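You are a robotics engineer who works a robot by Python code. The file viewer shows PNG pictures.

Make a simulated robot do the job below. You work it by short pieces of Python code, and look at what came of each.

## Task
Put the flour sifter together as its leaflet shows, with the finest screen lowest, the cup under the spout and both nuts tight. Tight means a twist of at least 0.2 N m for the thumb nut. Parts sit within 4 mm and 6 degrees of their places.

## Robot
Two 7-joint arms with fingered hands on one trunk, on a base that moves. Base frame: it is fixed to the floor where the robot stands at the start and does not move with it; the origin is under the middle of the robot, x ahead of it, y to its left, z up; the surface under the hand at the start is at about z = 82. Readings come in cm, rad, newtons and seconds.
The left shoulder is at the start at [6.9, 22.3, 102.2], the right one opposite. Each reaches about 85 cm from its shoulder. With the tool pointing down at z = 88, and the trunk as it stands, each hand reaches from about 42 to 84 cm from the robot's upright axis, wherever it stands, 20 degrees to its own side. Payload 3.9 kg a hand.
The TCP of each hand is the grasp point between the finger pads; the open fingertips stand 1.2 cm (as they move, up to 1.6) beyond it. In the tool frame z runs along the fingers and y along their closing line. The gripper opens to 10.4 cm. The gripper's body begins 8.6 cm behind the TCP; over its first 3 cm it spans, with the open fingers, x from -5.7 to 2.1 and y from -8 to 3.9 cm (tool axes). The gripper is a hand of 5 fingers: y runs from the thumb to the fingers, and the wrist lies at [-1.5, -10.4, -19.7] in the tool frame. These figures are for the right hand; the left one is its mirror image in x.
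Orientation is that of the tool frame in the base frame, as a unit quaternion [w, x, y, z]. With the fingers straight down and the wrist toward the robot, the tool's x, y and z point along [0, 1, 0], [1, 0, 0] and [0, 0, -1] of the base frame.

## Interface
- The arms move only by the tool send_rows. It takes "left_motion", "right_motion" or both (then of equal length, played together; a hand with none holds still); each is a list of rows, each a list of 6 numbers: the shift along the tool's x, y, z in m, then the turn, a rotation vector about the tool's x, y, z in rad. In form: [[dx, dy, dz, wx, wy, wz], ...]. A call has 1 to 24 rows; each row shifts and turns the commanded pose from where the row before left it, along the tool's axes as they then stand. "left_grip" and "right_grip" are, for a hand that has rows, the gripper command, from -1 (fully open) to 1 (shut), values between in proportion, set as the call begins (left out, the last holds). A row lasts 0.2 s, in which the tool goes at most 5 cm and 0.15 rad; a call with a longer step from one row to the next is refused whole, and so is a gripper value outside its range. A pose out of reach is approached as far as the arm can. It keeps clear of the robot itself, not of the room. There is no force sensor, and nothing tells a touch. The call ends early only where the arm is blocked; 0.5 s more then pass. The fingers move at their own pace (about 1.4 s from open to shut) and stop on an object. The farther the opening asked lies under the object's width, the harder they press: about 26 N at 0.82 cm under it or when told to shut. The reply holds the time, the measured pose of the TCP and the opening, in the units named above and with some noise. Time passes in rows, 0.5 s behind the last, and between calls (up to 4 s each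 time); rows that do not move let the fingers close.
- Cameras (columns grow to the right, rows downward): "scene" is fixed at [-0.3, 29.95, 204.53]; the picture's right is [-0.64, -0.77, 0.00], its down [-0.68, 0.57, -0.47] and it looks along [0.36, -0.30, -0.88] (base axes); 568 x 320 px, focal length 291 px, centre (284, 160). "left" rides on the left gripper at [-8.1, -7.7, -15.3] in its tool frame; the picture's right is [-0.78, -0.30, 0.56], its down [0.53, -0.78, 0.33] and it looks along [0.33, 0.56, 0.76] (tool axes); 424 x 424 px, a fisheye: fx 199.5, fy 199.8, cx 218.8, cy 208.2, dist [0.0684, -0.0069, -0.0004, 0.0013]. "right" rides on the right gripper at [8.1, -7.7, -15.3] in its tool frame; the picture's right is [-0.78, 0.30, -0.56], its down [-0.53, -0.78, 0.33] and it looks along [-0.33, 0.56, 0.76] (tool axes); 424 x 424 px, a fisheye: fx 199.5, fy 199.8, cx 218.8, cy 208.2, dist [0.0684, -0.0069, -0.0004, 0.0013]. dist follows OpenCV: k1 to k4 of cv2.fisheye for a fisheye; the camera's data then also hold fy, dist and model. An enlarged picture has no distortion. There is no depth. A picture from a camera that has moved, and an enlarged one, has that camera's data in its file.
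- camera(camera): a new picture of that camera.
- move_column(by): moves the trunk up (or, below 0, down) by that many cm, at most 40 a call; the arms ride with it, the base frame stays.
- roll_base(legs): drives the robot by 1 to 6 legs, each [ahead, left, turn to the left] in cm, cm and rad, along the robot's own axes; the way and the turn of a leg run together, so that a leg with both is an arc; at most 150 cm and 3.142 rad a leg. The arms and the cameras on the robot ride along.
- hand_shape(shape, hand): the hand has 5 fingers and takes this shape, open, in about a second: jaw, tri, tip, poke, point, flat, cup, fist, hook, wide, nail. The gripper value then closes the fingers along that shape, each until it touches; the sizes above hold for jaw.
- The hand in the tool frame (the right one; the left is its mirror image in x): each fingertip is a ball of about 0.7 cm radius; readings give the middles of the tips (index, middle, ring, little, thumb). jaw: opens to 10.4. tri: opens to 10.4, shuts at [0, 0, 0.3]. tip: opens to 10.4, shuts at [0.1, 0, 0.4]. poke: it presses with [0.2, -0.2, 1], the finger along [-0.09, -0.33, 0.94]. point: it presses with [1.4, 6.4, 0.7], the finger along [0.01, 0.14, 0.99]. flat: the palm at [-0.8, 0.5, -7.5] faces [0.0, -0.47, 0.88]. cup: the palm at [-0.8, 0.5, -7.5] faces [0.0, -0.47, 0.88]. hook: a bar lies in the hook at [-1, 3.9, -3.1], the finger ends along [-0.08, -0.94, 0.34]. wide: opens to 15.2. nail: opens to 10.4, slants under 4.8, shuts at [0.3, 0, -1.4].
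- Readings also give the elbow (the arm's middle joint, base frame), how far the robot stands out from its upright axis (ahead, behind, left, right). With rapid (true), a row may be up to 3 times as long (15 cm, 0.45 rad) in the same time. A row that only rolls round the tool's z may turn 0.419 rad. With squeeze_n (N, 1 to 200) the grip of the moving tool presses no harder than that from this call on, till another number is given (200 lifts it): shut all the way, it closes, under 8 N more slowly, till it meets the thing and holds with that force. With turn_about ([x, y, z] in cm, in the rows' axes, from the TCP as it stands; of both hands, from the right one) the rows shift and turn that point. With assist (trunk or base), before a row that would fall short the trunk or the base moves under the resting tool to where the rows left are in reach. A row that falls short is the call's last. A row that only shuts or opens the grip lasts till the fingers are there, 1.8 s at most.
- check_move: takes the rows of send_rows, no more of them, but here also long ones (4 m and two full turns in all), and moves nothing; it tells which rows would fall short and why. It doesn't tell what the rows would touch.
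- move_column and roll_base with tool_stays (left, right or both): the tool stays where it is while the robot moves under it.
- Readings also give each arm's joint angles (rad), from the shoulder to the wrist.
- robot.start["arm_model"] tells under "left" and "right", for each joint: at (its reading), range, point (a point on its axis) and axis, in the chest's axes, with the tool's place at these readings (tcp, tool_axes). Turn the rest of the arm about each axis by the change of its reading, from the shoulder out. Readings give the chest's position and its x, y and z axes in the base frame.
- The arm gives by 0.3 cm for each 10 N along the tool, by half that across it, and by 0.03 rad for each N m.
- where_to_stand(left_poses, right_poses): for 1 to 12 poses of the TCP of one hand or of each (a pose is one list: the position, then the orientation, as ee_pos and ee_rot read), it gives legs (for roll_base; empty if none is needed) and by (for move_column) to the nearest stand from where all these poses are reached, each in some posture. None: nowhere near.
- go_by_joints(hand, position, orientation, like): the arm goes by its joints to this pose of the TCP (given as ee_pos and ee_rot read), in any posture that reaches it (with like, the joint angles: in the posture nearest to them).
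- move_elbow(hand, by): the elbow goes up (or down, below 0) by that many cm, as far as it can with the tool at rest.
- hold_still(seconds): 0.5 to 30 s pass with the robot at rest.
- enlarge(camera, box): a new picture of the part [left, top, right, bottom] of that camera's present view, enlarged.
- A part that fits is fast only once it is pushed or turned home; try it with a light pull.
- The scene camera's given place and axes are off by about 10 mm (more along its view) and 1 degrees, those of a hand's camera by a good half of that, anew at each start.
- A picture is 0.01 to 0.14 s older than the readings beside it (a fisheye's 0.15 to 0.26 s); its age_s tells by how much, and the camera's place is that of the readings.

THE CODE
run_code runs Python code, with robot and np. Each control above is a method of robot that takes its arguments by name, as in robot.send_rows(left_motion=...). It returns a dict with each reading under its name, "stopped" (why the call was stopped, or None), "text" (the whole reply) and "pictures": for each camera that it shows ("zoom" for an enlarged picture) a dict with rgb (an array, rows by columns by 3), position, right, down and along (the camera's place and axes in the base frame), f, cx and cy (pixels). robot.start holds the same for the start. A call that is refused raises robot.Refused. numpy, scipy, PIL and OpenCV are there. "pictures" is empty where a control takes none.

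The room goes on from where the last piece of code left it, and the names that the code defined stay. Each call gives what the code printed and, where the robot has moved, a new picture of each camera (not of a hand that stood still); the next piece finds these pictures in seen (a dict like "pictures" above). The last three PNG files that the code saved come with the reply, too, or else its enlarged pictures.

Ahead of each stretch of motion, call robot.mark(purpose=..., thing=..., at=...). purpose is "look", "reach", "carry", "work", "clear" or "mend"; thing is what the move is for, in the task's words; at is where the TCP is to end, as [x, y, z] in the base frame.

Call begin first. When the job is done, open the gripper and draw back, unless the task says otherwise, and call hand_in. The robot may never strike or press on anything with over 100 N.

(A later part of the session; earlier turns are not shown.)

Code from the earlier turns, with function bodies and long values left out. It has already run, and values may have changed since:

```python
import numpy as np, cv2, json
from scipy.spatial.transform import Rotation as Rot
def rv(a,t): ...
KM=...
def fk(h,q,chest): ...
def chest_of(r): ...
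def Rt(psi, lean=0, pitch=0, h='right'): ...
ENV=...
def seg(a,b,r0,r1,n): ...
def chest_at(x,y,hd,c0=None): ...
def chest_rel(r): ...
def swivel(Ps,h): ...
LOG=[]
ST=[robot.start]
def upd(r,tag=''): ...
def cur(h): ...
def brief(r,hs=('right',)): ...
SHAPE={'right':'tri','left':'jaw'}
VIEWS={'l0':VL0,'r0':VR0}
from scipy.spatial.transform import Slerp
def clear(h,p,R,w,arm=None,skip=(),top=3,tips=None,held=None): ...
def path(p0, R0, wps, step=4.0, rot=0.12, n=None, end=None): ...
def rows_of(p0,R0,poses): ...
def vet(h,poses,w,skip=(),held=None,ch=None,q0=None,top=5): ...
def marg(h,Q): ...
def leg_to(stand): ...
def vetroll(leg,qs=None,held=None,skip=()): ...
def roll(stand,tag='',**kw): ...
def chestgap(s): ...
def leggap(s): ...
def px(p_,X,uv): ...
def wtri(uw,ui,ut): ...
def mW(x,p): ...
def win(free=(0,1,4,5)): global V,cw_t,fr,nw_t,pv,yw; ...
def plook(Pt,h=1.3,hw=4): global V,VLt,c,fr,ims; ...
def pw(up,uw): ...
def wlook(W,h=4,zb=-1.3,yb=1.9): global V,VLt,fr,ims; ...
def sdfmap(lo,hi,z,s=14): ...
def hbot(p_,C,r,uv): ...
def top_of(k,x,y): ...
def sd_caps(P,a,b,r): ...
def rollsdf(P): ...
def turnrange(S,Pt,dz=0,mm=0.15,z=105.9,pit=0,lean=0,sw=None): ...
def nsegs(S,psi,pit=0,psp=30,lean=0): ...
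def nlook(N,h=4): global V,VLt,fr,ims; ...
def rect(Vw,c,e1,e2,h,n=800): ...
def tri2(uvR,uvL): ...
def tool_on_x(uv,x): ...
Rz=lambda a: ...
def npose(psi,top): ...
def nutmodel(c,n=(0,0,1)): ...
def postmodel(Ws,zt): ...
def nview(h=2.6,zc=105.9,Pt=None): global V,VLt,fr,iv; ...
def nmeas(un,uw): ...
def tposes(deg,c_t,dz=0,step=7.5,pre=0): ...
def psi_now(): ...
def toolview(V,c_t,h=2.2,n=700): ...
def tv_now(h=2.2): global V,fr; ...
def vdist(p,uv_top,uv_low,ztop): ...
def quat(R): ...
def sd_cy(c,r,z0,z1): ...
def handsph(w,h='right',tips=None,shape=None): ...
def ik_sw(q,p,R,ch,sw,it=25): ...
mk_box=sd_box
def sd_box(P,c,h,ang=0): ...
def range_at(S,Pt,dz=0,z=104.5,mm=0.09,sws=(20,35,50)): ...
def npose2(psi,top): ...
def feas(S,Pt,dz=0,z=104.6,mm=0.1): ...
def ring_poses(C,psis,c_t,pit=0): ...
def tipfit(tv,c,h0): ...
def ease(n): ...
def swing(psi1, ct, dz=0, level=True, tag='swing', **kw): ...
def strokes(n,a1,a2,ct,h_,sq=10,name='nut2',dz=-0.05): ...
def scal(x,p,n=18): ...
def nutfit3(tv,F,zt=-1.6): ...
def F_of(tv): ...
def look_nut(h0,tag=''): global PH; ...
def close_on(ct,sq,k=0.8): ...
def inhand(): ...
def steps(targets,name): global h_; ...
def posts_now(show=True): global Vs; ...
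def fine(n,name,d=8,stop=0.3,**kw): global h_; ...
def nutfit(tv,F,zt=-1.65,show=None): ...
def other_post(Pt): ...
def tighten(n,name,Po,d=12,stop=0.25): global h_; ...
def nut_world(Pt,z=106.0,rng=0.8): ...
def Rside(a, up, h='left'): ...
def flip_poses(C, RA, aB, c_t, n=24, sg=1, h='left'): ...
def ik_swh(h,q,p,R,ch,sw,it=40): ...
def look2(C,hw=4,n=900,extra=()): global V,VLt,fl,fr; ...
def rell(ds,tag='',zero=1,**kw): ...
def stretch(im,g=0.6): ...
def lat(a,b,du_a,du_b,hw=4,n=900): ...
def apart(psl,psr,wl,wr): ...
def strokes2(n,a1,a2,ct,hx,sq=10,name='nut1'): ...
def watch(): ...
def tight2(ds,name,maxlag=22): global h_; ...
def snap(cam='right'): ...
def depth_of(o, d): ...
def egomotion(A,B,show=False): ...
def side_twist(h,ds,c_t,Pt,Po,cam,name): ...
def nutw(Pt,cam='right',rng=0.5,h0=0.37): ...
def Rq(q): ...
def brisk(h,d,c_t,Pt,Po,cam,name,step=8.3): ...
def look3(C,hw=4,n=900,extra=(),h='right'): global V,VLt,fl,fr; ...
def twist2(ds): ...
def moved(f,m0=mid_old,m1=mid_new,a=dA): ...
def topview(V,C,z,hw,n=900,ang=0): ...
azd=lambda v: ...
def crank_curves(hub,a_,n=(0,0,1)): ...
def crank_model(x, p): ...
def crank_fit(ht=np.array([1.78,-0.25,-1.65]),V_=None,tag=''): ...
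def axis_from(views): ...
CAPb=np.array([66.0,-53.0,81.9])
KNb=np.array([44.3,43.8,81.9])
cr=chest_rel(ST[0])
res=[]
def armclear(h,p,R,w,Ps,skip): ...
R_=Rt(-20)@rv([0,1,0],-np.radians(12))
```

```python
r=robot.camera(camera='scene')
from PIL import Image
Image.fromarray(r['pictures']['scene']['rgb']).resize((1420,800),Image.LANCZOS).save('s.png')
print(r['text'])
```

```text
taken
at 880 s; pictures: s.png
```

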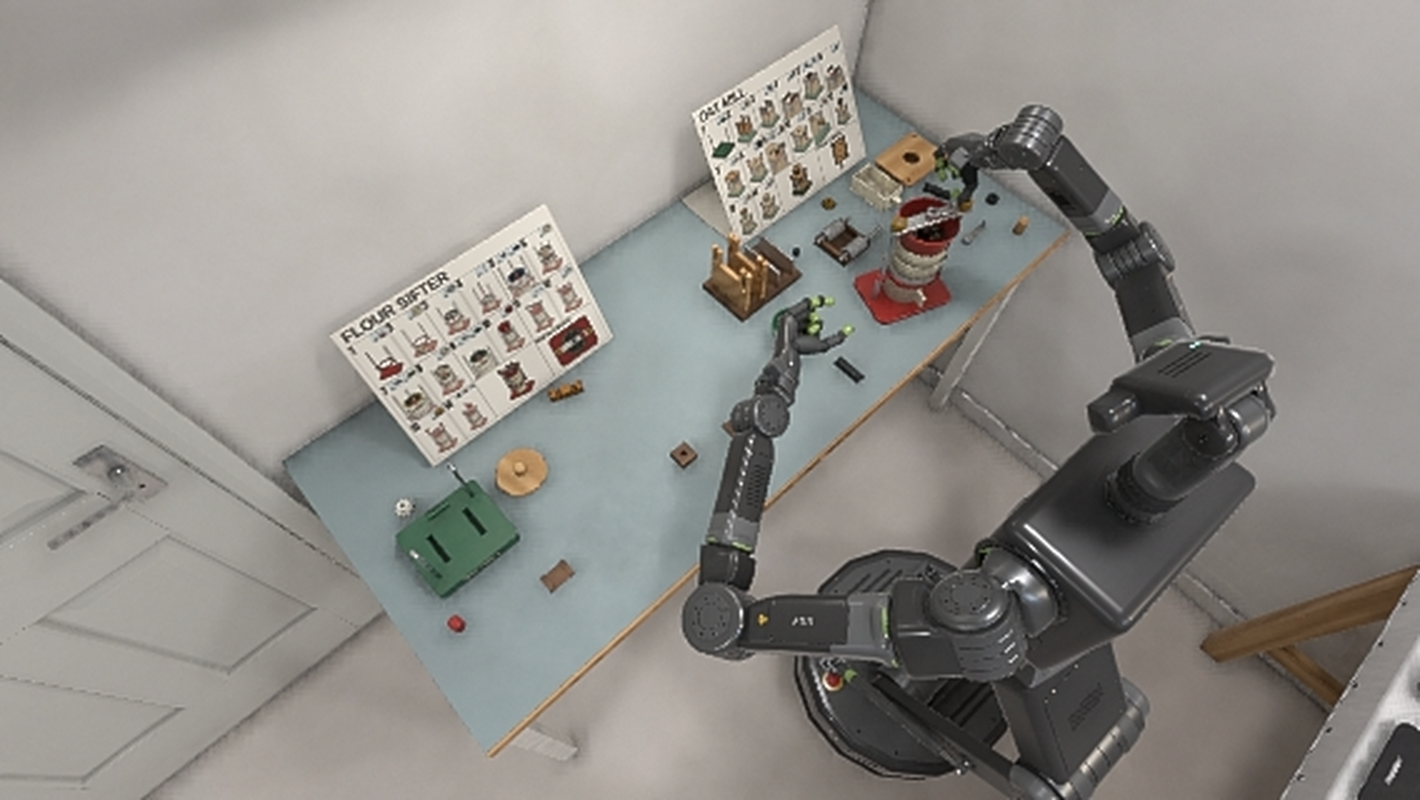

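```python
r=robot.enlarge(camera='scene',box=[160,135,225,190])
Image.fromarray(r['pictures']['zoom']['rgb']).resize((1200,int(1200*r['pictures']['zoom']['rgb'].shape[0]/r['pictures']['zoom']['rgb'].shape[1])),Image.LANCZOS).save('z.png')
print(list(VIEWS.keys()))
print(ST[0]['text'])
```

```text
['l0', 'r0', 'r1', 'l1', 's1', 'r2', 'l2', 'tmp', 'r3', 'r4', 'l3', 's2', 'tmpl', 'r5', 'l5', 'r6', 'r7', 'r8', 'l8', 'l10', 'r10', 'r11', 'tmps', 'r_top', 'r12', 'r13', 'r14', 'r15', 'r16', 'l16', 'r17', 'r18', 'r19', 'l20', 's3', 'l21', 'r22', 'r23', 'l23', 'r24', 'l24', 'r25', 'r26', 'r27', 'r28', 'r29', 'r30', 'r31', 'r32', 'r33', 'r34', 'r35', 'r36', 'r37', 'r38', 'r39', 'r40', 'r41', 'l41', 's41', 'r42', 'r43', 'r44', 'l44', 'r45', 'l45', 'l46', 'r46', 'r47', 's47', 'l47', 'r48', 'l48', 'tmpb', 'tmpa', 'tmp2', 'l49', 's49', 'r49', 's50', 'l50', 'r60', 'l60', 'r61']
time: 880.2
left_ee_pos: [38.44, -31.65, 108.34]
left_ee_rot: [0.438, 0.558, 0.433, -0.557]
left_width: 4.41
left_shape: tip
left_fingertips: [[0.01, 2.95, 0.48], [0.93, -0.32, -4.83], [2.48, -0.68, -5.52], [3.59, -0.86, -6.17], [-0.01, -3.09, 0.33]]
left_joint angles: [0.939, 0.705, -1.047, 1.815, 2.091, -0.272, 0.6]
left_elbow: [13.68, 13.17, 103.38]
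right_ee_pos: [44.46, -64.79, 110.59]
right_ee_rot: [-0.001, 0.822, 0.569, -0.002]
right_width: 2.72
right_shape: nail
right_fingertips: [[0.21, 2.11, -1.39], [-0.85, -0.44, -4.76], [-2.43, -0.72, -5.67], [-3.62, -0.8, -6.23], [0.18, -2.17, -1.56]]
right_joint angles: [1.257, 0.867, -0.646, 1.693, 0.831, -1.817, 0.757]
right_elbow: [13.79, -75.19, 112.44]
right joints allow a turn about the tool's z of: [1.92, -2.094]
trunk travel left (down, up): [-29.7, 9.5]
robot x, y, heading: [-9.46, -28.98, -0.009]
stands out: [60.2, 36.9, 49.9, 54.5]
chest position: [-11.3, -28.94, 118.23]
chest axes: [[0.9994, -0.0033, -0.0353], [0.0034, 1.0, 0.0006], [0.0353, -0.0007, 0.9994]]
at 880 s; pictures: z.png
```

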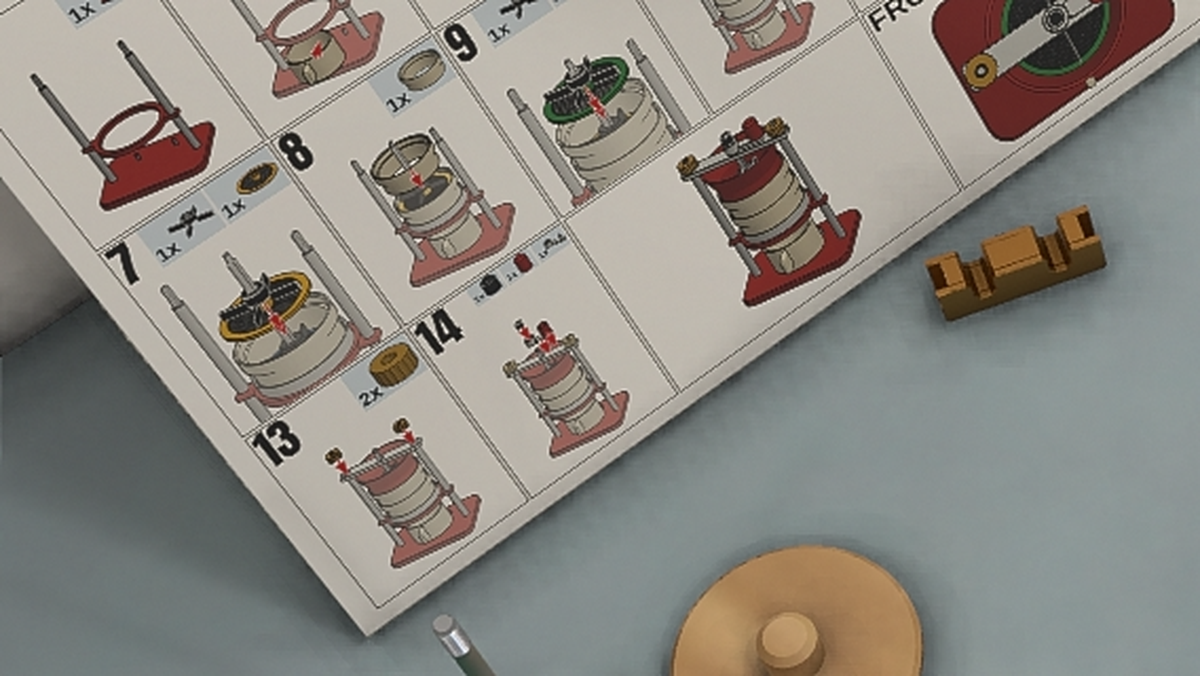

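```python
import itertools,time
c0=chest_rel(ST[0]); print(c0)
SHAPE_save=dict(SHAPE); SHAPE['right']='tip'
qR0=np.array(ST[0]['right_joint angles']); qL0=np.array(ST[0]['left_joint angles'])
def marg(h,q): lim=KM[h]['lim']; return float(np.minimum(q-lim[:,0],lim[:,1]-q).min())
res=[]
t0=time.time()
for S in [(2,-2,0),(0,-6,0),(4,-6,0),(4,0,0),(6,-4,0),(2,-8,0),(0,-10,0),(4,-10,0),(2,-2,-10),(4,-4,-10),(4,-4,8)]:
  for dz in (0,-6):
    cc=(c0[0]+[0,0,dz],c0[1]); ch=chest_at(*S,c0=cc)
    best=[]
    for psi in (-45,-30,-15,0):
      for lean in (0,4):
        R=Rt(psi)@rv([0,1,0],-np.radians(lean)); p=np.array(CAPb)+[0,0,1.05]
        for sw in (20,35,50):
            q=ik_swh('right',qR0,p,R,ch,sw)
            if q is None or marg('right',q)<0.1: continue
            Ps=fk('right',q,ch)[2]; a,b=armclear('right',p,R,3.0,Ps,('cap','table'))
            best.append((min(a[0]+1.5,b[0]),psi,lean,sw,a,b,round(marg('right',q),2),round(q[3],2)))
    best.sort(key=lambda t:-t[0]); print(S,dz,'gap %.1f %.1f'%(chestgap(S),leggap(S)),best[:2])
print(time.time()-t0)
SHAPE.update(SHAPE_save)
```

```text
(array([-1.84028548e+00,  2.34386036e-02,  1.18230000e+02]), array([[ 9.99360749e-01, -5.63869441e-03,  3.53029431e-02],
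       [ 5.65606181e-03,  9.99983927e-01, -3.92102943e-04],
       [-3.53001648e-02,  5.91527920e-04,  9.99376580e-01]]))
Traceback (most recent call last):
  File "code500", line 20, in <module>
    best.sort(key=lambda t:-t[0]); print(S,dz,'gap %.1f %.1f'%(chestgap(S),leggap(S)),best[:2])
                                                                           ~~~~~~^^^
  File "code142", line 2, in leggap
    def leggap(s): return float(sd_box(np.array([s[0],s[1],0.]),(29.8,47.1,0),(2.1,1.8,5)))-27
                                ~~~~~~^^^^^^^^^^^^^^^^^^^^^^^^^^^^^^^^^^^^^^^^^^^^^^^^^^^^
  File "code364", line 2, in sd_box
    def sd_box(P,c,h,ang=0): return mk_box(c,h,ang)(P)
                                    ~~~~~~~~~~~~~~~^^^
  File "code362", line 4, in f
    q=np.abs((P-np.array(c))@Rb)-np.array(h); return np.linalg.norm(np.maximum(q,0),axis=1)+np.minimum(q.max(1),0)
                                                     ~~~~~~~~~~~~~~^^^^^^^^^^^^^^^^^^^^^^^^
numpy.exceptions.AxisError: axis 1 is out of bounds for array of dimension 1
at 880 s; pictures: none, as the robot has not moved
```

```python
def leggap(s): return float(mk_box((29.8,47.1,0),(2.1,1.8,5),0)(np.array([[s[0],s[1],0.]]))[0])-27
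SHAPE['right']='tip'
t0=time.time()
for S in [(2,-2,0),(0,-6,0),(4,-6,0),(4,0,0),(6,-4,0),(2,-8,0),(0,-10,0),(4,-10,0),(2,-2,-10),(4,-4,-10),(4,-4,8)]:
  for dz in (0,-6):
    cc=(c0[0]+[0,0,dz],c0[1]); ch=chest_at(*S,c0=cc)
    best=[]
    for psi in (-45,-30,-15,0):
      for lean in (0,4):
        R=Rt(psi)@rv([0,1,0],-np.radians(lean)); p=np.array(CAPb)+[0,0,1.05]
        for sw in (20,35,50):
            q=ik_swh('right',qR0,p,R,ch,sw)
            if q is None or marg('right',q)<0.1: continue
            Ps=fk('right',q,ch)[2]; a,b=armclear('right',p,R,3.0,Ps,('cap','table'))
            best.append((round(min(a[0]+1.5,b[0]),1),psi,lean,sw,a,b,round(marg('right',q),2),round(float(q[3]),2)))
    best.sort(key=lambda t:-t[0]); print(S,dz,'gap %.1f %.1f'%(chestgap(S),leggap(S)),best[:2])
print(time.time()-t0)
SHAPE.update(SHAPE_save)
```

```text
(2, -2, 0) 0 gap 10.8 26.8 [(2.8, -30, 0, 20, (1.3, 'rack', 'thumb'), (4.0, 'nutL'), 0.74, 0.78), (2.8, -30, 0, 35, (1.3, 'rack', 'thumb'), (3.4, 'nutL'), 0.74, 0.78)]
(2, -2, 0) -6 gap 10.8 26.8 [(3.1, -15, 4, 20, (1.8, 'rack', 'thumb'), (3.1, 'nutL'), 0.82, 0.87), (2.8, -30, 0, 20, (1.3, 'rack', 'thumb'), (4.2, 'nutL'), 0.79, 0.89)]
(0, -6, 0) 0 gap 12.9 31.3 [(2.8, -30, 0, 20, (1.3, 'rack', 'thumb'), (3.5, 'nutL'), 0.72, 0.75), (2.8, -30, 0, 35, (1.3, 'rack', 'thumb'), (3.0, 'nutL'), 0.72, 0.75)]
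(0, -6, 0) -6 gap 12.9 31.3 [(2.8, -30, 0, 20, (1.3, 'rack', 'thumb'), (3.7, 'nutL'), 0.79, 0.87), (2.8, -30, 0, 35, (1.3, 'rack', 'thumb'), (3.1, 'nutL'), 0.82, 0.87)]
(4, -6, 0) 0 gap 8.9 29.5 [(2.8, -30, 0, 20, (1.3, 'rack', 'thumb'), (3.6, 'nutL'), 0.81, 1.05), (2.8, -30, 0, 35, (1.3, 'rack', 'thumb'), (2.8, 'nutL'), 0.84, 1.05)]
(4, -6, 0) -6 gap 8.9 29.5 [(2.8, -30, 0, 20, (1.3, 'rack', 'thumb'), (3.9, 'bar'), 0.66, 1.14), (2.8, -30, 0, 35, (1.3, 'rack', 'thumb'), (3.0, 'bar'), 0.7, 1.14)]
(4, 0, 0) 0 gap 8.7 24.1 [(3.1, -15, 4, 20, (1.8, 'rack', 'thumb'), (3.1, 'nutL'), 0.79, 0.82), (2.8, -30, 0, 20, (1.3, 'rack', 'thumb'), (4.3, 'nutL'), 0.82, 0.86)]
(4, 0, 0) -6 gap 8.7 24.1 [(3.3, -15, 4, 20, (1.8, 'rack', 'thumb'), (3.3, 'bar'), 0.79, 0.93), (2.8, -30, 0, 20, (1.3, 'rack', 'thumb'), (4.5, 'bar'), 0.76, 0.96)]
(6, -4, 0) 0 gap 6.9 26.9 [(2.8, -30, 0, 20, (1.3, 'rack', 'thumb'), (3.9, 'nutL'), 0.79, 1.12), (2.8, -30, 0, 35, (1.3, 'rack', 'thumb'), (3.1, 'nutL'), 0.83, 1.12)]
(6, -4, 0) -6 gap 6.9 26.9 [(3.1, -15, 4, 20, (1.8, 'rack', 'thumb'), (3.1, 'bar'), 0.67, 1.19), (2.8, -30, 0, 20, (1.3, 'rack', 'thumb'), (4.2, 'bar'), 0.64, 1.21)]
(2, -8, 0) 0 gap 11.0 32.2 [(2.8, -30, 0, 20, (1.3, 'rack', 'thumb'), (3.3, 'nutL'), 0.82, 0.97), (2.6, -30, 4, 20, (1.1, 'metal', 'thumb'), (4.5, 'nutL'), 0.8, 0.95)]
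(2, -8, 0) -6 gap 11.0 32.2 [(2.8, -30, 0, 20, (1.3, 'rack', 'thumb'), (3.6, 'bar'), 0.69, 1.07), (2.8, -30, 0, 35, (1.3, 'rack', 'thumb'), (2.8, 'bar'), 0.72, 1.07)]
(0, -10, 0) 0 gap 13.1 34.8 [(2.8, -30, 0, 20, (1.3, 'rack', 'thumb'), (3.1, 'nutL'), 0.78, 0.87), (2.6, -30, 4, 20, (1.1, 'metal', 'thumb'), (4.1, 'nutL'), 0.76, 0.85)]
(0, -10, 0) -6 gap 13.1 34.8 [(2.8, -30, 0, 20, (1.3, 'rack', 'thumb'), (3.4, 'nutL'), 0.72, 0.98), (2.6, -30, 4, 20, (1.1, 'metal', 'thumb'), (4.4, 'nutL'), 0.71, 0.96)]
(4, -10, 0) 0 gap 9.1 33.2 [(2.8, -30, 0, 20, (1.3, 'rack', 'thumb'), (3.2, 'nutL'), 0.76, 1.15), (2.6, -30, 4, 20, (1.1, 'metal', 'thumb'), (4.3, 'nutL'), 0.73, 1.13)]
(4, -10, 0) -6 gap 9.1 33.2 [(2.8, -30, 0, 20, (1.3, 'rack', 'thumb'), (3.5, 'bar'), 0.61, 1.23), (2.6, -30, 4, 20, (1.1, 'metal', 'thumb'), (4.6, 'postL'), 0.59, 1.22)]
(2, -2, -10) 0 gap 8.2 26.8 []
(2, -2, -10) -6 gap 8.2 26.8 [(2.9, -15, 4, 20, (1.8, 'rack', 'thumb'), (2.9, 'nutL'), 0.42, 0.46), (2.8, -30, 0, 20, (1.3, 'rack', 'thumb'), (4.1, 'nutL'), 0.47, 0.5)]
(4, -4, -10) 0 gap 6.3 27.7 [(2.8, -30, 0, 20, (1.3, 'rack', 'thumb'), (3.7, 'nutL'), 0.65, 0.69), (2.8, -30, 0, 35, (1.3, 'rack', 'thumb'), (3.2, 'nutL'), 0.65, 0.69)]
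(4, -4, -10) -6 gap 6.3 27.7 [(2.8, -30, 0, 20, (1.3, 'rack', 'thumb'), (3.9, 'nutL'), 0.73, 0.82), (2.8, -30, 0, 35, (1.3, 'rack', 'thumb'), (3.3, 'nutL'), 0.78, 0.82)]
(4, -4, 8) 0 gap 8.0 27.7 [(2.9, -15, 4, 20, (1.8, 'rack', 'thumb'), (2.9, 'nutL'), 0.8, 1.14), (2.8, -30, 0, 20, (1.3, 'rack', 'thumb'), (4.0, 'nutL'), 0.77, 1.16)]
(4, -4, 8) -6 gap 8.0 27.7 [(3.1, -15, 4, 20, (1.8, 'rack', 'thumb'), (3.1, 'bar'), 0.66, 1.23), (2.8, -30, 0, 20, (1.3, 'rack', 'thumb'), (4.3, 'bar'), 0.63, 1.25)]
22.59178328514099
at 880 s; pictures: none, as the robot has not moved
```

```python
for S in [(2,-6,0),(2,-4,0),(4,-4,0),(0,-6,0),(4,-4,8)]:
  for dz in (0,):
    cc=(c0[0]+[0,0,dz],c0[1]); ch=chest_at(*S,c0=cc)
    best=[]
    for psi in (0,15,30,45,60):
        R=Rt(psi); p=np.array(KNb)+[0,0,2.2]
        for sw in (20,35,50):
            q=ik_swh('left',qL0,p,R,ch,sw)
            if q is None: continue
            Ps=fk('left',q,ch)[2]; a,b=armclear('left',p,R,4.0,Ps,('knob','table'))
            best.append((round(min(a[0]+1.5,b[0]),1),psi,sw,a,b,round(marg('left',q),2),np.round(q,2).tolist()))
    print(S,dz)
    for b in best:
        if b[2]==35: print('   ',b)
print(swivel(fk('left',qL0,chest_of(ST[0]))[2],'left'),swivel(fk('right',qR0,chest_of(ST[0]))[2],'right'))
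print(KM['left']['lim'],KM['right']['lim'])
```

```text
(2, -6, 0) 0
    (3.2, 0, 35, (1.7, 'oatbase', 'index'), (13.7, 'oatp2'), 0.64, [0.08, 0.66, 0.41, 1.73, 0.79, -1.37, -0.23])
    (3.2, 15, 35, (1.7, 'oatbase', 'index'), (13.5, 'oatp2'), 0.63, [0.07, 0.64, 0.38, 1.81, 0.58, -1.37, 0.08])
    (3.6, 30, 35, (2.1, 'oatbase', 'index'), (12.9, 'oatp2'), 0.57, [0.08, 0.62, 0.31, 1.86, 0.39, -1.43, 0.39])
    (4.3, 45, 35, (2.8, 'oatbase', 'index'), (12.1, 'oatp2'), 0.47, [0.12, 0.61, 0.23, 1.87, 0.21, -1.54, 0.67])
    (5.3, 60, 35, (3.8, 'oatbase', 'index'), (11.0, 'oatp2'), 0.33, [0.19, 0.61, 0.14, 1.84, 0.08, -1.67, 0.93])
(2, -4, 0) 0
    (3.2, 0, 35, (1.7, 'oatbase', 'index'), (13.7, 'oatp2'), 0.63, [0.07, 0.64, 0.39, 1.79, 0.76, -1.38, -0.17])
    (3.2, 15, 35, (1.7, 'oatbase', 'index'), (13.5, 'oatp2'), 0.62, [0.06, 0.62, 0.34, 1.86, 0.55, -1.39, 0.13])
    (3.6, 30, 35, (2.1, 'oatbase', 'index'), (12.9, 'oatp2'), 0.55, [0.08, 0.61, 0.27, 1.9, 0.36, -1.46, 0.44])
    (4.3, 45, 35, (2.8, 'oatbase', 'index'), (12.1, 'oatp2'), 0.44, [0.12, 0.6, 0.19, 1.91, 0.19, -1.57, 0.71])
    (5.3, 60, 35, (3.8, 'oatbase', 'index'), (11.0, 'oatp2'), 0.3, [0.19, 0.6, 0.09, 1.88, 0.06, -1.71, 0.97])
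(4, -4, 0) 0
    (3.2, 0, 35, (1.7, 'oatbase', 'index'), (13.7, 'oatp2'), 0.61, [0.01, 0.62, 0.45, 1.85, 0.77, -1.39, -0.19])
    (3.2, 15, 35, (1.7, 'oatbase', 'index'), (13.5, 'oatp2'), 0.59, [-0.01, 0.6, 0.4, 1.92, 0.56, -1.4, 0.12])
    (3.6, 30, 35, (2.1, 'oatbase', 'index'), (12.9, 'oatp2'), 0.54, [0.01, 0.59, 0.33, 1.96, 0.36, -1.47, 0.42])
    (4.3, 45, 35, (2.8, 'oatbase', 'index'), (12.1, 'oatp2'), 0.43, [0.06, 0.59, 0.24, 1.97, 0.19, -1.58, 0.7])
    (5.3, 60, 35, (3.8, 'oatbase', 'index'), (11.0, 'oatp2'), 0.29, [0.13, 0.59, 0.14, 1.95, 0.06, -1.72, 0.96])
(0, -6, 0) 0
    (3.2, 0, 35, (1.7, 'oatbase', 'index'), (13.7, 'oatp2'), 0.66, [0.15, 0.68, 0.35, 1.67, 0.78, -1.35, -0.22])
    (3.2, 15, 35, (1.7, 'oatbase', 'index'), (13.5, 'oatp2'), 0.65, [0.13, 0.65, 0.32, 1.75, 0.57, -1.36, 0.1])
    (3.6, 30, 35, (2.1, 'oatbase', 'index'), (12.9, 'oatp2'), 0.59, [0.15, 0.63, 0.25, 1.79, 0.38, -1.42, 0.4])
    (4.3, 45, 35, (2.8, 'oatbase', 'index'), (12.1, 'oatp2'), 0.48, [0.19, 0.62, 0.17, 1.8, 0.21, -1.53, 0.69])
    (5.3, 60, 35, (3.8, 'oatbase', 'index'), (11.0, 'oatp2'), 0.35, [0.26, 0.62, 0.08, 1.77, 0.07, -1.66, 0.94])
(4, -4, 8) 0
    (3.2, 0, 35, (1.7, 'oatbase', 'index'), (13.7, 'oatp2'), 0.64, [0.21, 0.63, 0.18, 1.75, 0.75, -1.37, -0.17])
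    (3.2, 15, 35, (1.7, 'oatbase', 'index'), (13.5, 'oatp2'), 0.63, [0.2, 0.61, 0.14, 1.83, 0.55, -1.38, 0.14])
    (3.6, 30, 35, (2.1, 'oatbase', 'index'), (12.9, 'oatp2'), 0.56, [0.21, 0.6, 0.07, 1.87, 0.35, -1.45, 0.44])
    (4.3, 45, 35, (2.8, 'oatbase', 'index'), (12.1, 'oatp2'), 0.44, [0.26, 0.58, -0.01, 1.87, 0.18, -1.56, 0.72])
    (5.3, 60, 35, (3.8, 'oatbase', 'index'), (11.0, 'oatp2'), 0.31, [0.32, 0.57, -0.1, 1.84, 0.05, -1.7, 0.98])
66.17224682319646 53.67938956878888
[[-1.15192  2.96706]
 [-0.40143  2.56563]
 [-2.56563  2.56563]
 [ 0.03491  2.51327]
 [-2.86234  2.86234]
 [-2.00713  2.00713]
 [-3.00197  3.00197]] [[-1.15192  2.96706]
 [-0.40143  2.56563]
 [-2.56563  2.56563]
 [ 0.03491  2.51327]
 [-2.86234  2.86234]
 [-2.00713  2.00713]
 [-3.00197  3.00197]]
at 880 s; pictures: none, as the robot has not moved
```

```python
SHAPE['right']='tip'
for S in [(2,-6,0),(3,-4,0),(3,-8,0)]:
    ch=chest_at(*S,c0=c0)
    pR,RR_=fk('right',qR0,ch)[:2]; pL,RL_=fk('left',qL0,ch)[:2]
    print(S,np.round(pR,1),np.round(pL,1))
    vetroll(leg_to(S))
    Rc=Rt(-30); C=np.array(CAPb)
    psr=path(pR,RR_,[(C+[-1.5,2,17],Rc),(C+[0,0,8],Rc),(C+[0,0,1.05],Rc)])
    vet('right',psr,3.0,skip=('cap','table'),ch=ch,q0=qR0,top=7)
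    for sw in (20,30):
        q1=ik_swh('right',qR0,pR,RR_,ch,sw); vet('right',psr,3.0,skip=('cap','table'),ch=ch,q0=q1,top=7)
    K=np.array(KNb); Rk=Rt(25)
    psl=path(pL,RL_,[(K+[0,-6,18],Rt(10)),(K+[0,0,8],Rk),(K+[0,0,2.2],Rk)])
    vet('left',psl,4.0,skip=('knob','table'),ch=ch,q0=qL0,top=5)
SHAPE.update(SHAPE_save)
```

```text
(2, -6, 0) [ 56.  -41.1 110.8] [ 49.8  -8.1 108.4]
  roll [11.36, 23.03, 0.01] chest gap 10.9 [(2.8, 'shaft', 'right', 'index', 0), (3.6, 'postL', 'right', 'thumb', 5), (3.7, 'crank', 'right', 'thumb', 1), (3.7, 'nutL', 'right', 'thumb', 4)]
  rows 11 margin 0.22 (row 0 j6) dq 0.11 q [0.97, 0.7, -0.74, 0.92, 0.6, -1.02, 0.65] sw 59 elb [26.0, -48.0, 104.0] [(1.0, 'nutL', 'fore', 8), (1.3, 'rack', 'thumb', 10), (1.4, 'metal', 'thumb', 10), (1.4, 'rolls', 'little', 10), (1.6, 'bar', 'fore', 9), (2.5, 'postL', 'fore', 8), (2.5, 'wood', 'cam', 10)]
  rows 11 margin -0.02 (row 0 j6) dq 0.11 q [0.84, 0.46, -0.09, 0.92, 0.18, -1.13, 0.35] sw 23 elb [27.0, -42.0, 99.0] [(1.3, 'rack', 'thumb', 10), (1.4, 'metal', 'thumb', 10), (1.4, 'rolls', 'little', 10), (2.5, 'wood', 'cam', 10), (2.8, 'nutL', 'fore', 8), (3.2, 'bar', 'fore', 8), (4.2, 'postL', 'fore', 8)]
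  rows 11 margin 0.03 (row 0 j6) dq 0.11 q [0.86, 0.54, -0.27, 0.92, 0.31, -1.11, 0.44] sw 34 elb [26.0, -44.0, 100.0] [(1.3, 'rack', 'thumb', 10), (1.4, 'metal', 'thumb', 10), (1.4, 'rolls', 'little', 10), (2.2, 'nutL', 'fore', 8), (2.5, 'wood', 'cam', 10), (2.6, 'bar', 'fore', 8), (3.6, 'postL', 'fore', 8)]
  rows 20 margin 0.48 (row 13 j4) dq 0.14 q [1.05, 1.49, -1.45, 1.84, 0.75, -0.81, 1.18] sw 104 elb [8.0, 49.0, 116.0] [(1.9, 'oatbase', 'index', 19), (3.2, 'oatp2', 'index', 15), (13.6, 'oatp1', 'index', 11), (18.3, 'gear', 'index', 19), (21.1, 'disc', 'wrist', 0)]
(3, -4, 0) [ 57.  -39.1 110.8] [ 50.8  -6.1 108.4]
  roll [12.35, 25.04, 0.01] chest gap 9.9 [(2.8, 'shaft', 'right', 'index', 0), (3.6, 'postL', 'right', 'thumb', 4), (3.7, 'crank', 'right', 'thumb', 1), (3.7, 'nutL', 'right', 'thumb', 4)]
  rows 11 margin 0.22 (row 0 j6) dq 0.10 q [0.95, 0.74, -0.72, 0.93, 0.63, -1.01, 0.62] sw 60 elb [26.0, -47.0, 104.0] [(1.3, 'nutL', 'fore', 8), (1.3, 'rack', 'thumb', 10), (1.4, 'metal', 'thumb', 10), (1.4, 'rolls', 'little', 10), (1.9, 'bar', 'fore', 9), (2.5, 'wood', 'cam', 10), (2.8, 'postL', 'fore', 8)]
  rows 11 margin -0.02 (row 0 j6) dq 0.11 q [0.82, 0.49, -0.06, 0.93, 0.2, -1.13, 0.31] sw 23 elb [27.0, -41.0, 99.0] [(1.3, 'rack', 'thumb', 10), (1.4, 'metal', 'thumb', 10), (1.4, 'rolls', 'little', 10), (2.5, 'wood', 'cam', 10), (3.1, 'nutL', 'fore', 8), (3.5, 'bar', 'fore', 8), (4.5, 'postL', 'fore', 8)]
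  rows 11 margin 0.03 (row 0 j6) dq 0.11 q [0.84, 0.57, -0.24, 0.93, 0.33, -1.11, 0.41] sw 34 elb [27.0, -43.0, 100.0] [(1.3, 'rack', 'thumb', 10), (1.4, 'metal', 'thumb', 10), (1.4, 'rolls', 'little', 10), (2.5, 'nutL', 'fore', 8), (2.5, 'wood', 'cam', 10), (2.9, 'bar', 'fore', 8), (3.9, 'postL', 'fore', 8)]
  rows 20 margin 0.40 (row 13 j4) dq 0.14 q [1.09, 1.5, -1.5, 1.92, 0.7, -0.85, 1.27] sw 105 elb [8.0, 51.0, 116.0] [(1.9, 'oatbase', 'index', 19), (3.2, 'oatp2', 'index', 15), (13.6, 'oatp1', 'index', 11), (18.3, 'gear', 'index', 19), (20.4, 'disc', 'wrist', 0)]
(3, -8, 0) [ 57.  -43.1 110.8] [ 50.8 -10.1 108.4]
  roll [12.37, 21.04, 0.01] chest gap 10.0 [(2.8, 'shaft', 'right', 'index', 0), (3.4, 'postL', 'right', 'thumb', 5), (3.7, 'crank', 'right', 'thumb', 1), (3.7, 'nutL', 'right', 'thumb', 4)]
  rows 11 margin 0.22 (row 0 j6) dq 0.09 q [0.93, 0.73, -0.75, 1.04, 0.58, -1.07, 0.74] sw 61 elb [26.0, -51.0, 103.0] [(0.3, 'nutL', 'fore', 8), (0.9, 'bar', 'fore', 8), (1.3, 'rack', 'thumb', 10), (1.4, 'metal', 'thumb', 10), (1.4, 'rolls', 'little', 10), (1.8, 'postL', 'fore', 8), (2.5, 'hopper', 'fore', 7)]
  rows 11 margin -0.02 (row 0 j6) dq 0.10 q [0.78, 0.45, -0.1, 1.04, 0.16, -1.19, 0.4] sw 24 elb [27.0, -44.0, 98.0] [(1.3, 'rack', 'thumb', 10), (1.4, 'metal', 'thumb', 10), (1.4, 'rolls', 'little', 10), (2.3, 'nutL', 'fore', 7), (2.5, 'wood', 'cam', 10), (2.7, 'bar', 'fore', 8), (3.7, 'postL', 'fore', 7)]
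  rows 11 margin 0.03 (row 0 j6) dq 0.10 q [0.8, 0.54, -0.27, 1.04, 0.29, -1.17, 0.5] sw 35 elb [26.0, -46.0, 99.0] [(1.3, 'rack', 'thumb', 10), (1.4, 'metal', 'thumb', 10), (1.4, 'rolls', 'little', 10), (1.6, 'nutL', 'fore', 8), (2.0, 'bar', 'fore', 8), (2.5, 'wood', 'cam', 10), (3.0, 'postL', 'fore', 7)]
  rows 20 margin 0.49 (row 13 j4) dq 0.14 q [1.0, 1.54, -1.41, 1.82, 0.79, -0.75, 1.14] sw 106 elb [7.0, 47.0, 117.0] [(1.9, 'oatbase', 'index', 19), (3.2, 'oatp2', 'index', 15), (13.5, 'oatp1', 'index', 11), (18.3, 'gear', 'index', 19), (21.0, 'disc', 'wrist', 0)]
at 880 s; pictures: none, as the robot has not moved
```

```python
SHAPE['right']='tip'
def wpath(h,p0,R0,p1,R1,k=4,bump=(0,0,0)):
    wv=np.array([-1.5 if h=='right' else 1.5,-10.4,-19.7]); w0=p0+R0@wv; w1=p1+R1@wv
    sl=Slerp([0,1],Rot.from_matrix([R0,R1])); out=[]
    for t in np.linspace(0,1,k+1)[1:]:
        R=sl(t).as_matrix(); out.append((w0+(w1-w0)*t+np.array(bump)*4*t*(1-t)-R@wv,R))
    return out
for S in [(6,2,0),(7,6,0),(7,8,5),(6,4,8)]:
    ch=chest_at(*S,c0=c0)
    pR,RR_=fk('right',qR0,ch)[:2]; pL,RL_=fk('left',qL0,ch)[:2]
    print(S,np.round(pR,1),np.round(pL,1),'gaps',round(chestgap(S),1),round(leggap(S),1))
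    vetroll(leg_to(S))
    Rc=Rt(-28); C=np.array(CAPb)
    psr=path(pR,RR_,[(C+[-1,2,19],Rc),(C+[0,0,8],Rc),(C+[0,0,1.05],Rc)])
    vet('right',psr,3.0,skip=('cap','table'),ch=ch,q0=qR0,top=7)
    K=np.array(KNb); Rk=Rt(25)
    psl=path(pL,RL_,wpath('left',pL,RL_,K+[-1,-1,10],Rk,bump=(-6,0,0))+[(K+[0,0,2.2],Rk)])
    vet('left',psl,4.0,skip=('knob','table'),ch=ch,q0=qL0,top=5)
SHAPE.update(SHAPE_save)
```

```text
(6, 2, 0) [ 60.  -33.1 110.8] [ 5.380e+01 -1.000e-01  1.084e+02] gaps 6.6 21.4
  roll [15.32, 31.05, 0.01] chest gap 6.6 [(2.8, 'shaft', 'right', 'index', 0), (3.6, 'postL', 'right', 'thumb', 4), (3.7, 'nutL', 'right', 'thumb', 3), (3.8, 'crank', 'right', 'index', 0)]
  rows 12 margin 0.22 (row 0 j6) dq 0.10 q [0.89, 0.85, -0.65, 0.91, 0.76, -0.94, 0.44] sw 62 elb [26.0, -44.0, 105.0] [(1.4, 'rack', 'thumb', 11), (1.4, 'rolls', 'little', 11), (1.5, 'metal', 'thumb', 11), (2.0, 'nutL', 'fore', 9), (2.5, 'wood', 'cam', 11), (2.6, 'bar', 'fore', 10), (3.5, 'postL', 'fore', 9)]
  rows 19 margin -1.04 (row 15 j3) dq 0.57 q [2.19, 0.32, -3.53, 2.13, 2.9, 0.67, 0.25] sw -170 elb [35.0, 36.0, 134.0] [(1.9, 'oatbase', 'index', 18), (3.8, 'oatp2', 'index', 14), (12.2, 'disc', 'index', 9), (12.6, 'oatp1', 'wrist', 0), (18.3, 'gear', 'index', 18)]
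(7, 6, 0) [ 61.  -29.1 110.8] [ 54.8   3.9 108.4] gaps 5.4 17.4
  roll [16.3, 35.05, 0.01] chest gap 5.4 [(2.8, 'shaft', 'right', 'index', 0), (3.6, 'postL', 'right', 'index', 3), (3.7, 'nutL', 'right', 'thumb', 3), (3.8, 'crank', 'right', 'index', 0)]
  rows 13 margin 0.22 (row 0 j6) dq 0.10 q [0.91, 0.86, -0.62, 0.79, 0.83, -0.9, 0.29] sw 61 elb [27.0, -40.0, 105.0] [(1.4, 'rack', 'thumb', 12), (1.4, 'rolls', 'little', 12), (1.5, 'metal', 'thumb', 12), (2.5, 'wood', 'cam', 12), (3.1, 'nutL', 'fore', 10), (3.6, 'bar', 'fore', 11), (4.4, 'postL', 'fore', 10)]
  rows 19 margin -0.96 (row 15 j3) dq 0.58 q [2.18, 0.23, -3.47, 2.23, 3.02, 0.74, 0.23] sw -171 elb [37.0, 37.0, 134.0] [(1.9, 'oatbase', 'index', 18), (3.8, 'oatp2', 'index', 14), (10.5, 'oatp1', 'wrist', 0), (12.1, 'disc', 'index', 9), (18.3, 'gear', 'index', 18)]
(7, 8, 5) [ 63.9 -22.3 110.8] [ 54.8  10.1 108.4] gaps 5.3 15.7
  roll [17.9, 36.32, 0.1] chest gap 5.3 [(2.8, 'shaft', 'right', 'index', 0), (3.6, 'postL', 'right', 'thumb', 3), (3.7, 'nutL', 'right', 'thumb', 3), (3.8, 'crank', 'right', 'index', 0)]
  rows 15 margin 0.21 (row 0 j6) dq 0.09 q [0.8, 0.99, -0.56, 0.81, 0.92, -0.87, 0.26] sw 66 elb [28.0, -39.0, 106.0] [(1.4, 'rack', 'thumb', 14), (1.4, 'rolls', 'little', 14), (1.5, 'metal', 'thumb', 14), (2.5, 'wood', 'cam', 14), (3.3, 'nutL', 'fore', 12), (3.9, 'bar', 'fore', 13), (4.5, 'postL', 'fore', 12)]
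  rows 18 margin -0.84 (row 15 j3) dq 0.60 q [2.16, 0.06, -3.38, 2.19, 3.09, 0.7, 0.27] sw -169 elb [35.0, 36.0, 134.0] [(1.9, 'oatbase', 'index', 17), (3.8, 'oatp2', 'index', 13), (10.0, 'oatp1', 'palm', 2), (12.6, 'disc', 'index', 8), (18.3, 'gear', 'index', 17)]
(6, 4, 8) [ 64.4 -23.3 110.8] [ 53.6   8.6 108.4] gaps 5.6 19.7
  roll [17.6, 31.93, 0.15] chest gap 5.6 [(2.8, 'shaft', 'right', 'index', 0), (3.5, 'postL', 'right', 'thumb', 3), (3.7, 'nutL', 'right', 'thumb', 3), (3.8, 'crank', 'right', 'index', 0)]
  rows 15 margin 0.21 (row 0 j6) dq 0.10 q [0.69, 1.08, -0.57, 1.0, 0.89, -0.89, 0.48] sw 72 elb [26.0, -44.0, 106.0] [(1.4, 'rack', 'thumb', 14), (1.4, 'rolls', 'little', 14), (1.5, 'metal', 'thumb', 14), (2.0, 'nutL', 'fore', 12), (2.5, 'bar', 'fore', 13), (2.5, 'wood', 'cam', 14), (3.5, 'postL', 'fore', 12)]
  rows 18 margin -0.87 (row 15 j3) dq 0.57 q [2.15, 0.09, -3.42, 2.07, 2.95, 0.6, 0.33] sw -168 elb [33.0, 34.0, 133.0] [(1.9, 'oatbase', 'index', 17), (3.8, 'oatp2', 'index', 17), (11.7, 'oatp1', 'palm', 2), (13.0, 'disc', 'index', 8), (18.3, 'gear', 'index', 17)]
at 880 s; pictures: none, as the robot has not moved
```

```python
SHAPE['right']='tip'
TIP=np.array([44.65,-63.1,107.3]); PINT=np.array([43.56,-66.92,106.8])
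qLk=np.array([0.08,0.62,0.31,1.86,0.39,-1.43,0.39])
for S in [(-3,-33,-10),(-5,-30,-10),(-3,-28,-10),(0,-26,-5),(-2,-30,0),(-5,-30,-18),(-6,-26,-20),(-3,-24,-15)]:
    ch=chest_at(*S,c0=c0); out=[]
    for h,P_,psis,q0_ in (('right',TIP+[0,0,0.2],(-15,-30,-45),qR0),('left',PINT+[0,0,1],(-45,-60),qLk)):
        for psi in psis:
            for sw in (50,70):
                q=ik_swh(h,q0_,P_,Rt(psi),ch,sw)
                out.append((h[0],psi,sw,None if q is None else (round(marg(h,q),2),round(float(q[3]),2))))
    print(S,round(chestgap(S),1),out)
SHAPE.update(SHAPE_save)
print([t for t,_,_ in LOG if 'joint' in t or 'gbj' in t][:20])
```

```text
(-3, -33, -10) 14.5 [('r', -15, 50, (0.13, 1.88)), ('r', -15, 70, (0.36, 1.88)), ('r', -30, 50, (-0.02, 1.86)), ('r', -30, 70, (0.19, 1.86)), ('r', -45, 50, (-0.16, 1.82)), ('r', -45, 70, (0.02, 1.82)), ('l', -45, 50, (-0.07, 0.82)), ('l', -45, 70, (-0.0, 0.82)), ('l', -60, 50, (-0.04, 0.79)), ('l', -60, 70, (0.03, 0.79))]
(-5, -30, -10) 16.3 [('r', -15, 50, (0.21, 1.77)), ('r', -15, 70, (0.43, 1.77)), ('r', -30, 50, (0.07, 1.76)), ('r', -30, 70, (0.26, 1.76)), ('r', -45, 50, (-0.07, 1.72)), ('r', -45, 70, (0.1, 1.72)), ('l', -45, 50, (-0.26, 0.3)), ('l', -45, 70, (-0.24, 0.3)), ('l', -60, 50, None), ('l', -60, 70, None)]
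(-3, -28, -10) 14.3 [('r', -15, 50, (0.2, 1.83)), ('r', -15, 70, (0.43, 1.83)), ('r', -30, 50, (0.06, 1.83)), ('r', -30, 70, (0.27, 1.83)), ('r', -45, 50, (-0.08, 1.79)), ('r', -45, 70, (0.1, 1.79)), ('l', -45, 50, None), ('l', -45, 70, None), ('l', -60, 50, None), ('l', -60, 70, None)]
(0, -26, -5) 12.4 [('r', -15, 50, (0.16, 1.99)), ('r', -15, 70, (0.42, 1.99)), ('r', -30, 50, (0.01, 2.0)), ('r', -30, 70, (0.24, 2.0)), ('r', -45, 50, (-0.15, 1.97)), ('r', -45, 70, (0.06, 1.97)), ('l', -45, 50, None), ('l', -45, 70, None), ('l', -60, 50, None), ('l', -60, 70, None)]
(-2, -30, 0) 15.9 [('r', -15, 50, (0.1, 2.03)), ('r', -15, 70, (0.35, 2.03)), ('r', -30, 50, (-0.06, 2.03)), ('r', -30, 70, (0.17, 2.03)), ('r', -45, 50, (-0.22, 2.0)), ('r', -45, 70, (-0.01, 2.0)), ('l', -45, 50, None), ('l', -45, 70, None), ('l', -60, 50, None), ('l', -60, 70, None)]
(-5, -30, -18) 14.7 [('r', -15, 50, (0.27, 1.64)), ('r', -15, 70, (0.47, 1.64)), ('r', -30, 50, (0.14, 1.63)), ('r', -30, 70, (0.32, 1.63)), ('r', -45, 50, (0.0, 1.58)), ('r', -45, 70, (0.16, 1.58)), ('l', -45, 50, (-0.0, 0.72)), ('l', -45, 70, (0.06, 0.72)), ('l', -60, 50, (0.03, 0.69)), ('l', -60, 70, (0.09, 0.69))]
(-6, -26, -20) 15.1 [('r', -15, 50, (0.35, 1.5)), ('r', -15, 70, (0.55, 1.5)), ('r', -30, 50, (0.24, 1.51)), ('r', -30, 70, (0.41, 1.51)), ('r', -45, 50, (0.11, 1.47)), ('r', -45, 70, (0.26, 1.47)), ('l', -45, 50, None), ('l', -45, 70, None), ('l', -60, 50, None), ('l', -60, 70, None)]
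(-3, -24, -15) 13.0 [('r', -15, 50, (0.29, 1.69)), ('r', -15, 70, (0.51, 1.69)), ('r', -30, 50, (0.16, 1.7)), ('r', -30, 70, (0.36, 1.7)), ('r', -45, 50, (0.03, 1.68)), ('r', -45, 70, (0.2, 1.68)), ('l', -45, 50, None), ('l', -45, 70, None), ('l', -60, 50, None), ('l', -60, 70, None)]
[]
at 880 s; pictures: none, as the robot has not moved
```

```python
SHAPE['right']='tip'
for S in [(-3,-33,-10),(-3,-33,-20),(0,-34,-15),(2,-32,-15),(0,-30,-25)]:
  for dz in (0,8):
    ch=chest_at(*S,c0=(c0[0]+[0,0,dz],c0[1])); out=[]
    for psi in (-10,-25):
        q=ik_swh('right',qR0,TIP+[0,0,0.2],Rt(psi),ch,60); out.append(('r',psi,None if q is None else (round(marg('right',q),2),round(float(q[3]),2),round(float(fk('right',q,ch)[2][3][1])))))
    for lean in (0,15,30):
      for psi in (-15,-45):
        q=ik_swh('left',qLk,PINT+[0,0,1],Rt(psi,lean,0,'left'),ch,65); out.append(('l',lean,psi,None if q is None else (round(marg('left',q),2),round(float(q[3]),2))))
    print(S,dz,round(chestgap(S),1),out)
SHAPE.update(SHAPE_save)
print(np.round(Rt(0,30,0,'left'),2))
```

```text
(-3, -33, -10) 0 14.5 [('r', -10, (0.29, 1.87, -80)), ('r', -25, (0.13, 1.87, -79)), ('l', 0, -15, (-0.18, 0.64)), ('l', 0, -45, (-0.02, 0.82)), ('l', 15, -15, (0.03, 0.98)), ('l', 15, -45, (0.1, 0.89)), ('l', 30, -15, (0.19, 1.19)), ('l', 30, -45, (0.2, 0.92))]
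(-3, -33, -10) 8 14.5 [('r', -10, (0.41, 1.91, -80)), ('r', -25, (0.25, 1.91, -79)), ('l', 0, -15, (-0.14, 0.73)), ('l', 0, -45, (0.02, 0.89)), ('l', 15, -15, (0.06, 1.02)), ('l', 15, -45, (0.13, 0.94)), ('l', 30, -15, (0.22, 1.21)), ('l', 30, -45, (0.22, 0.95))]
(-3, -33, -20) 0 12.4 [('r', -10, (0.36, 1.71, -78)), ('r', -25, (0.21, 1.71, -77)), ('l', 0, -15, (0.08, 0.93)), ('l', 0, -45, (0.23, 1.08)), ('l', 15, -15, (0.25, 1.19)), ('l', 15, -45, (0.34, 1.14)), ('l', 30, -15, (0.4, 1.38)), ('l', 30, -45, (0.45, 1.18))]
(-3, -33, -20) 8 12.4 [('r', -10, (0.47, 1.75, -78)), ('r', -25, (0.32, 1.75, -77)), ('l', 0, -15, (0.11, 0.99)), ('l', 0, -45, (0.26, 1.13)), ('l', 15, -15, (0.28, 1.23)), ('l', 15, -45, (0.37, 1.18)), ('l', 30, -15, (0.43, 1.4)), ('l', 30, -45, (0.47, 1.2))]
(0, -34, -15) 0 10.4 [('r', -10, (0.26, 1.92, -81)), ('r', -25, (0.1, 1.92, -80)), ('l', 0, -15, (-0.0, 0.99)), ('l', 0, -45, (0.15, 1.13)), ('l', 15, -15, (0.17, 1.24)), ('l', 15, -45, (0.27, 1.2)), ('l', 30, -15, (0.32, 1.43)), ('l', 30, -45, (0.37, 1.24))]
(0, -34, -15) 8 10.4 [('r', -10, (0.38, 1.96, -81)), ('r', -25, (0.22, 1.96, -80)), ('l', 0, -15, (0.03, 1.05)), ('l', 0, -45, (0.18, 1.18)), ('l', 15, -15, (0.21, 1.28)), ('l', 15, -45, (0.3, 1.24)), ('l', 30, -15, (0.35, 1.45)), ('l', 30, -45, (0.4, 1.26))]
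(2, -32, -15) 0 8.3 [('r', -10, (0.27, 1.98, -81)), ('r', -25, (0.1, 1.99, -79)), ('l', 0, -15, (-0.08, 0.92)), ('l', 0, -45, (0.08, 1.09)), ('l', 15, -15, (0.1, 1.2)), ('l', 15, -45, (0.21, 1.17)), ('l', 30, -15, (0.25, 1.4)), ('l', 30, -45, (0.32, 1.23))]
(2, -32, -15) 8 8.3 [('r', -10, (0.39, 2.02, -80)), ('r', -25, (0.22, 2.03, -79)), ('l', 0, -15, (-0.04, 0.98)), ('l', 0, -45, (0.12, 1.14)), ('l', 15, -15, (0.14, 1.24)), ('l', 15, -45, (0.24, 1.21)), ('l', 30, -15, (0.29, 1.42)), ('l', 30, -45, (0.34, 1.25))]
(0, -30, -25) 0 8.5 [('r', -10, (0.38, 1.72, -77)), ('r', -25, (0.24, 1.73, -75)), ('l', 0, -15, (0.08, 0.95)), ('l', 0, -45, (0.24, 1.12)), ('l', 15, -15, (0.26, 1.22)), ('l', 15, -45, (0.37, 1.21)), ('l', 30, -15, (0.41, 1.43)), ('l', 30, -45, (0.48, 1.27))]
(0, -30, -25) 8 8.5 [('r', -10, (0.5, 1.76, -77)), ('r', -25, (0.36, 1.77, -75)), ('l', 0, -15, (0.11, 1.01)), ('l', 0, -45, (0.27, 1.17)), ('l', 15, -15, (0.29, 1.26)), ('l', 15, -45, (0.4, 1.25)), ('l', 30, -15, (0.44, 1.45)), ('l', 30, -45, (0.5, 1.29))]
[[ 0.    1.    0.  ]
 [ 0.87  0.   -0.5 ]
 [-0.5   0.   -0.87]]
at 880 s; pictures: none, as the robot has not moved
```

```python
S1=(3,-5,0); S2=(-3,-34,-24)
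ch1=chest_at(*S1,c0=c0); chn=chest_of(ST[0])
K=np.array(KNb); C=np.array(CAPb); Rk=Rt(25)
qLh=ik_swh('left',qLk,K+[-2,-2,11],Rk,ch1,45); print(np.round(qLh,2),marg('left',qLh))
def jposes(h,qa,qb,ch,k=6): return [fk(h,qa+(qb-qa)*t,ch)[:2] for t in np.linspace(0,1,k+1)[1:]]
wp=jposes('left',qL0,qLh,chn); print(np.round([w[0] for w in wp],1))
psl=path(*cur('left'),wp,step=4.2,rot=0.13)
qe=vet('left',psl,4.4,skip=(),top=5)
print(robot.check_move(left_motion=rows_of(*cur('left'),psl).tolist())['text'])
vetroll(leg_to(S1),{'left':qe})
ps2=path(*fk('left',qe,ch1)[:2],[(K+[0,0,5],Rk),(K+[0,0,2.2],Rk)]); vet('left',ps2,4.0,skip=('knob','table'),ch=ch1,q0=qe)
```

```text
[ 0.04  0.84  0.35  2.1   0.63 -1.62  0.52] 0.3914653654195932
[[ 36.9 -28.2 106.6]
 [ 37.1 -23.2 103.3]
 [ 37.8 -15.9  99.1]
 [ 37.9  -6.1  95.3]
 [ 35.6   5.6  92.9]
 [ 30.3  17.5  92.9]]
  rows 17 margin 0.42 (row 16 j4) dq 0.14 q [1.09, 1.63, -1.26, 2.1, 0.9, -1.03, 1.13] sw 98 elb [-7.0, 26.0, 119.0] [(9.7, 'table', 'index', 16), (15.9, 'gfun', 'little', 0), (20.6, 'wood', 'little', 0), (20.9, 'oatbase', 'index', 16), (22.2, 'disc', 'index', 13)]
every row is in reach
left fingertips at the last pose, as now bent (base frame): [[32.8, 18.6, 92.5], [29.6, 18.1, 97.7], [28.5, 19.4, 98.4], [28.0, 20.4, 99.1], [27.5, 16.2, 92.6]]
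  roll [12.35, 24.04, 0.01] chest gap 9.9 [(4.2, 'shaft', 'right', 'index', 0), (4.8, 'oatp2', 'left', 'index', 15), (5.0, 'postL', 'right', 'thumb', 4), (5.2, 'crank', 'right', 'index', 0)]
  rows 5 margin 0.45 (row 0 j4) dq 0.06 q [0.97, 1.51, -1.38, 1.9, 0.72, -0.83, 1.23] sw 105 elb [8.0, 50.0, 116.0] [(1.9, 'oatbase', 'index', 4), (3.8, 'oatp2', 'index', 2), (18.3, 'gear', 'index', 4), (18.4, 'oatp1', 'index', 1), (21.9, 'disc', 'index', 4)]
at 880 s; pictures: scene
```

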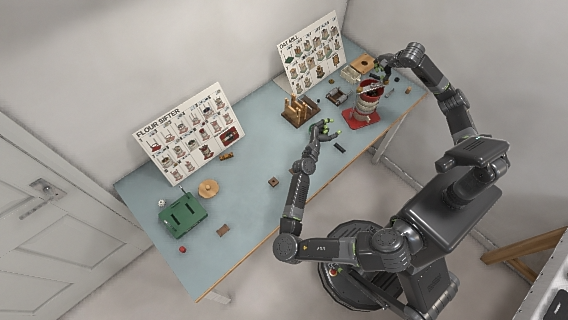

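```python
def quat(R): q=Rot.from_matrix(R).as_quat(); return [float(q[3]),float(q[0]),float(q[1]),float(q[2])]
robot.mark(purpose='reach',thing='knob',at=(K+[0,0,2.2]).tolist())
p_,R_=wp[-1]
r=upd(robot.go_by_joints(hand='left',position=p_.tolist(),orientation=quat(R_),like=qLh.tolist()),'gbj left hover'); brief(r,['left']); print(r['stopped'],r['left_joint angles'])
vetroll(leg_to(S1))
```

```text
t 884.0 stopped None base [-9.46, -28.98, -0.009] chest [-11.37, -28.76, 118.23]
  left [30.38, 17.38, 92.83] [0.0, 0.541, 0.841, -0.003] w 4.41 q [0.03, 0.85, 0.35, 2.09, 0.64, -1.61, 0.53] elb [-5.39, 18.39, 96.99] sw 45
None [0.031, 0.846, 0.349, 2.094, 0.639, -1.611, 0.529]
  roll [12.35, 24.04, 0.01] chest gap 9.9 [(4.2, 'shaft', 'right', 'index', 0), (4.9, 'oatp2', 'left', 'index', 15), (5.0, 'postL', 'right', 'thumb', 4), (5.2, 'crank', 'right', 'index', 0)]
at 884 s; pictures: scene, left
```

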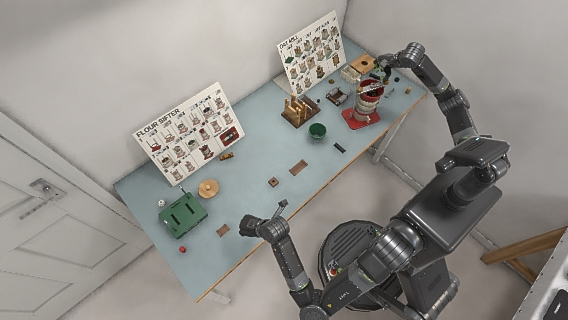

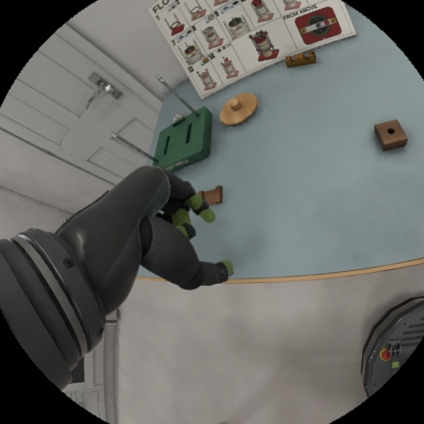

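```python
r=roll(S1,'roll to knob/cap'); print(r['left_ee_pos'],r['left_joint angles'],r['right_joint angles'])
```

```text
t 886.4 stopped None base [3.1, -4.94, 0.006] chest [1.23, -4.57, 118.28]
  stand [ 3.1  -4.94  0.34] right [57.2, -40.0, 110.65] w 2.72
[42.52, 41.96, 92.93] [0.028, 0.846, 0.351, 2.096, 0.635, -1.609, 0.529] [1.257, 0.866, -0.648, 1.689, 0.829, -1.815, 0.756]
at 886 s; pictures: scene, right, left
```

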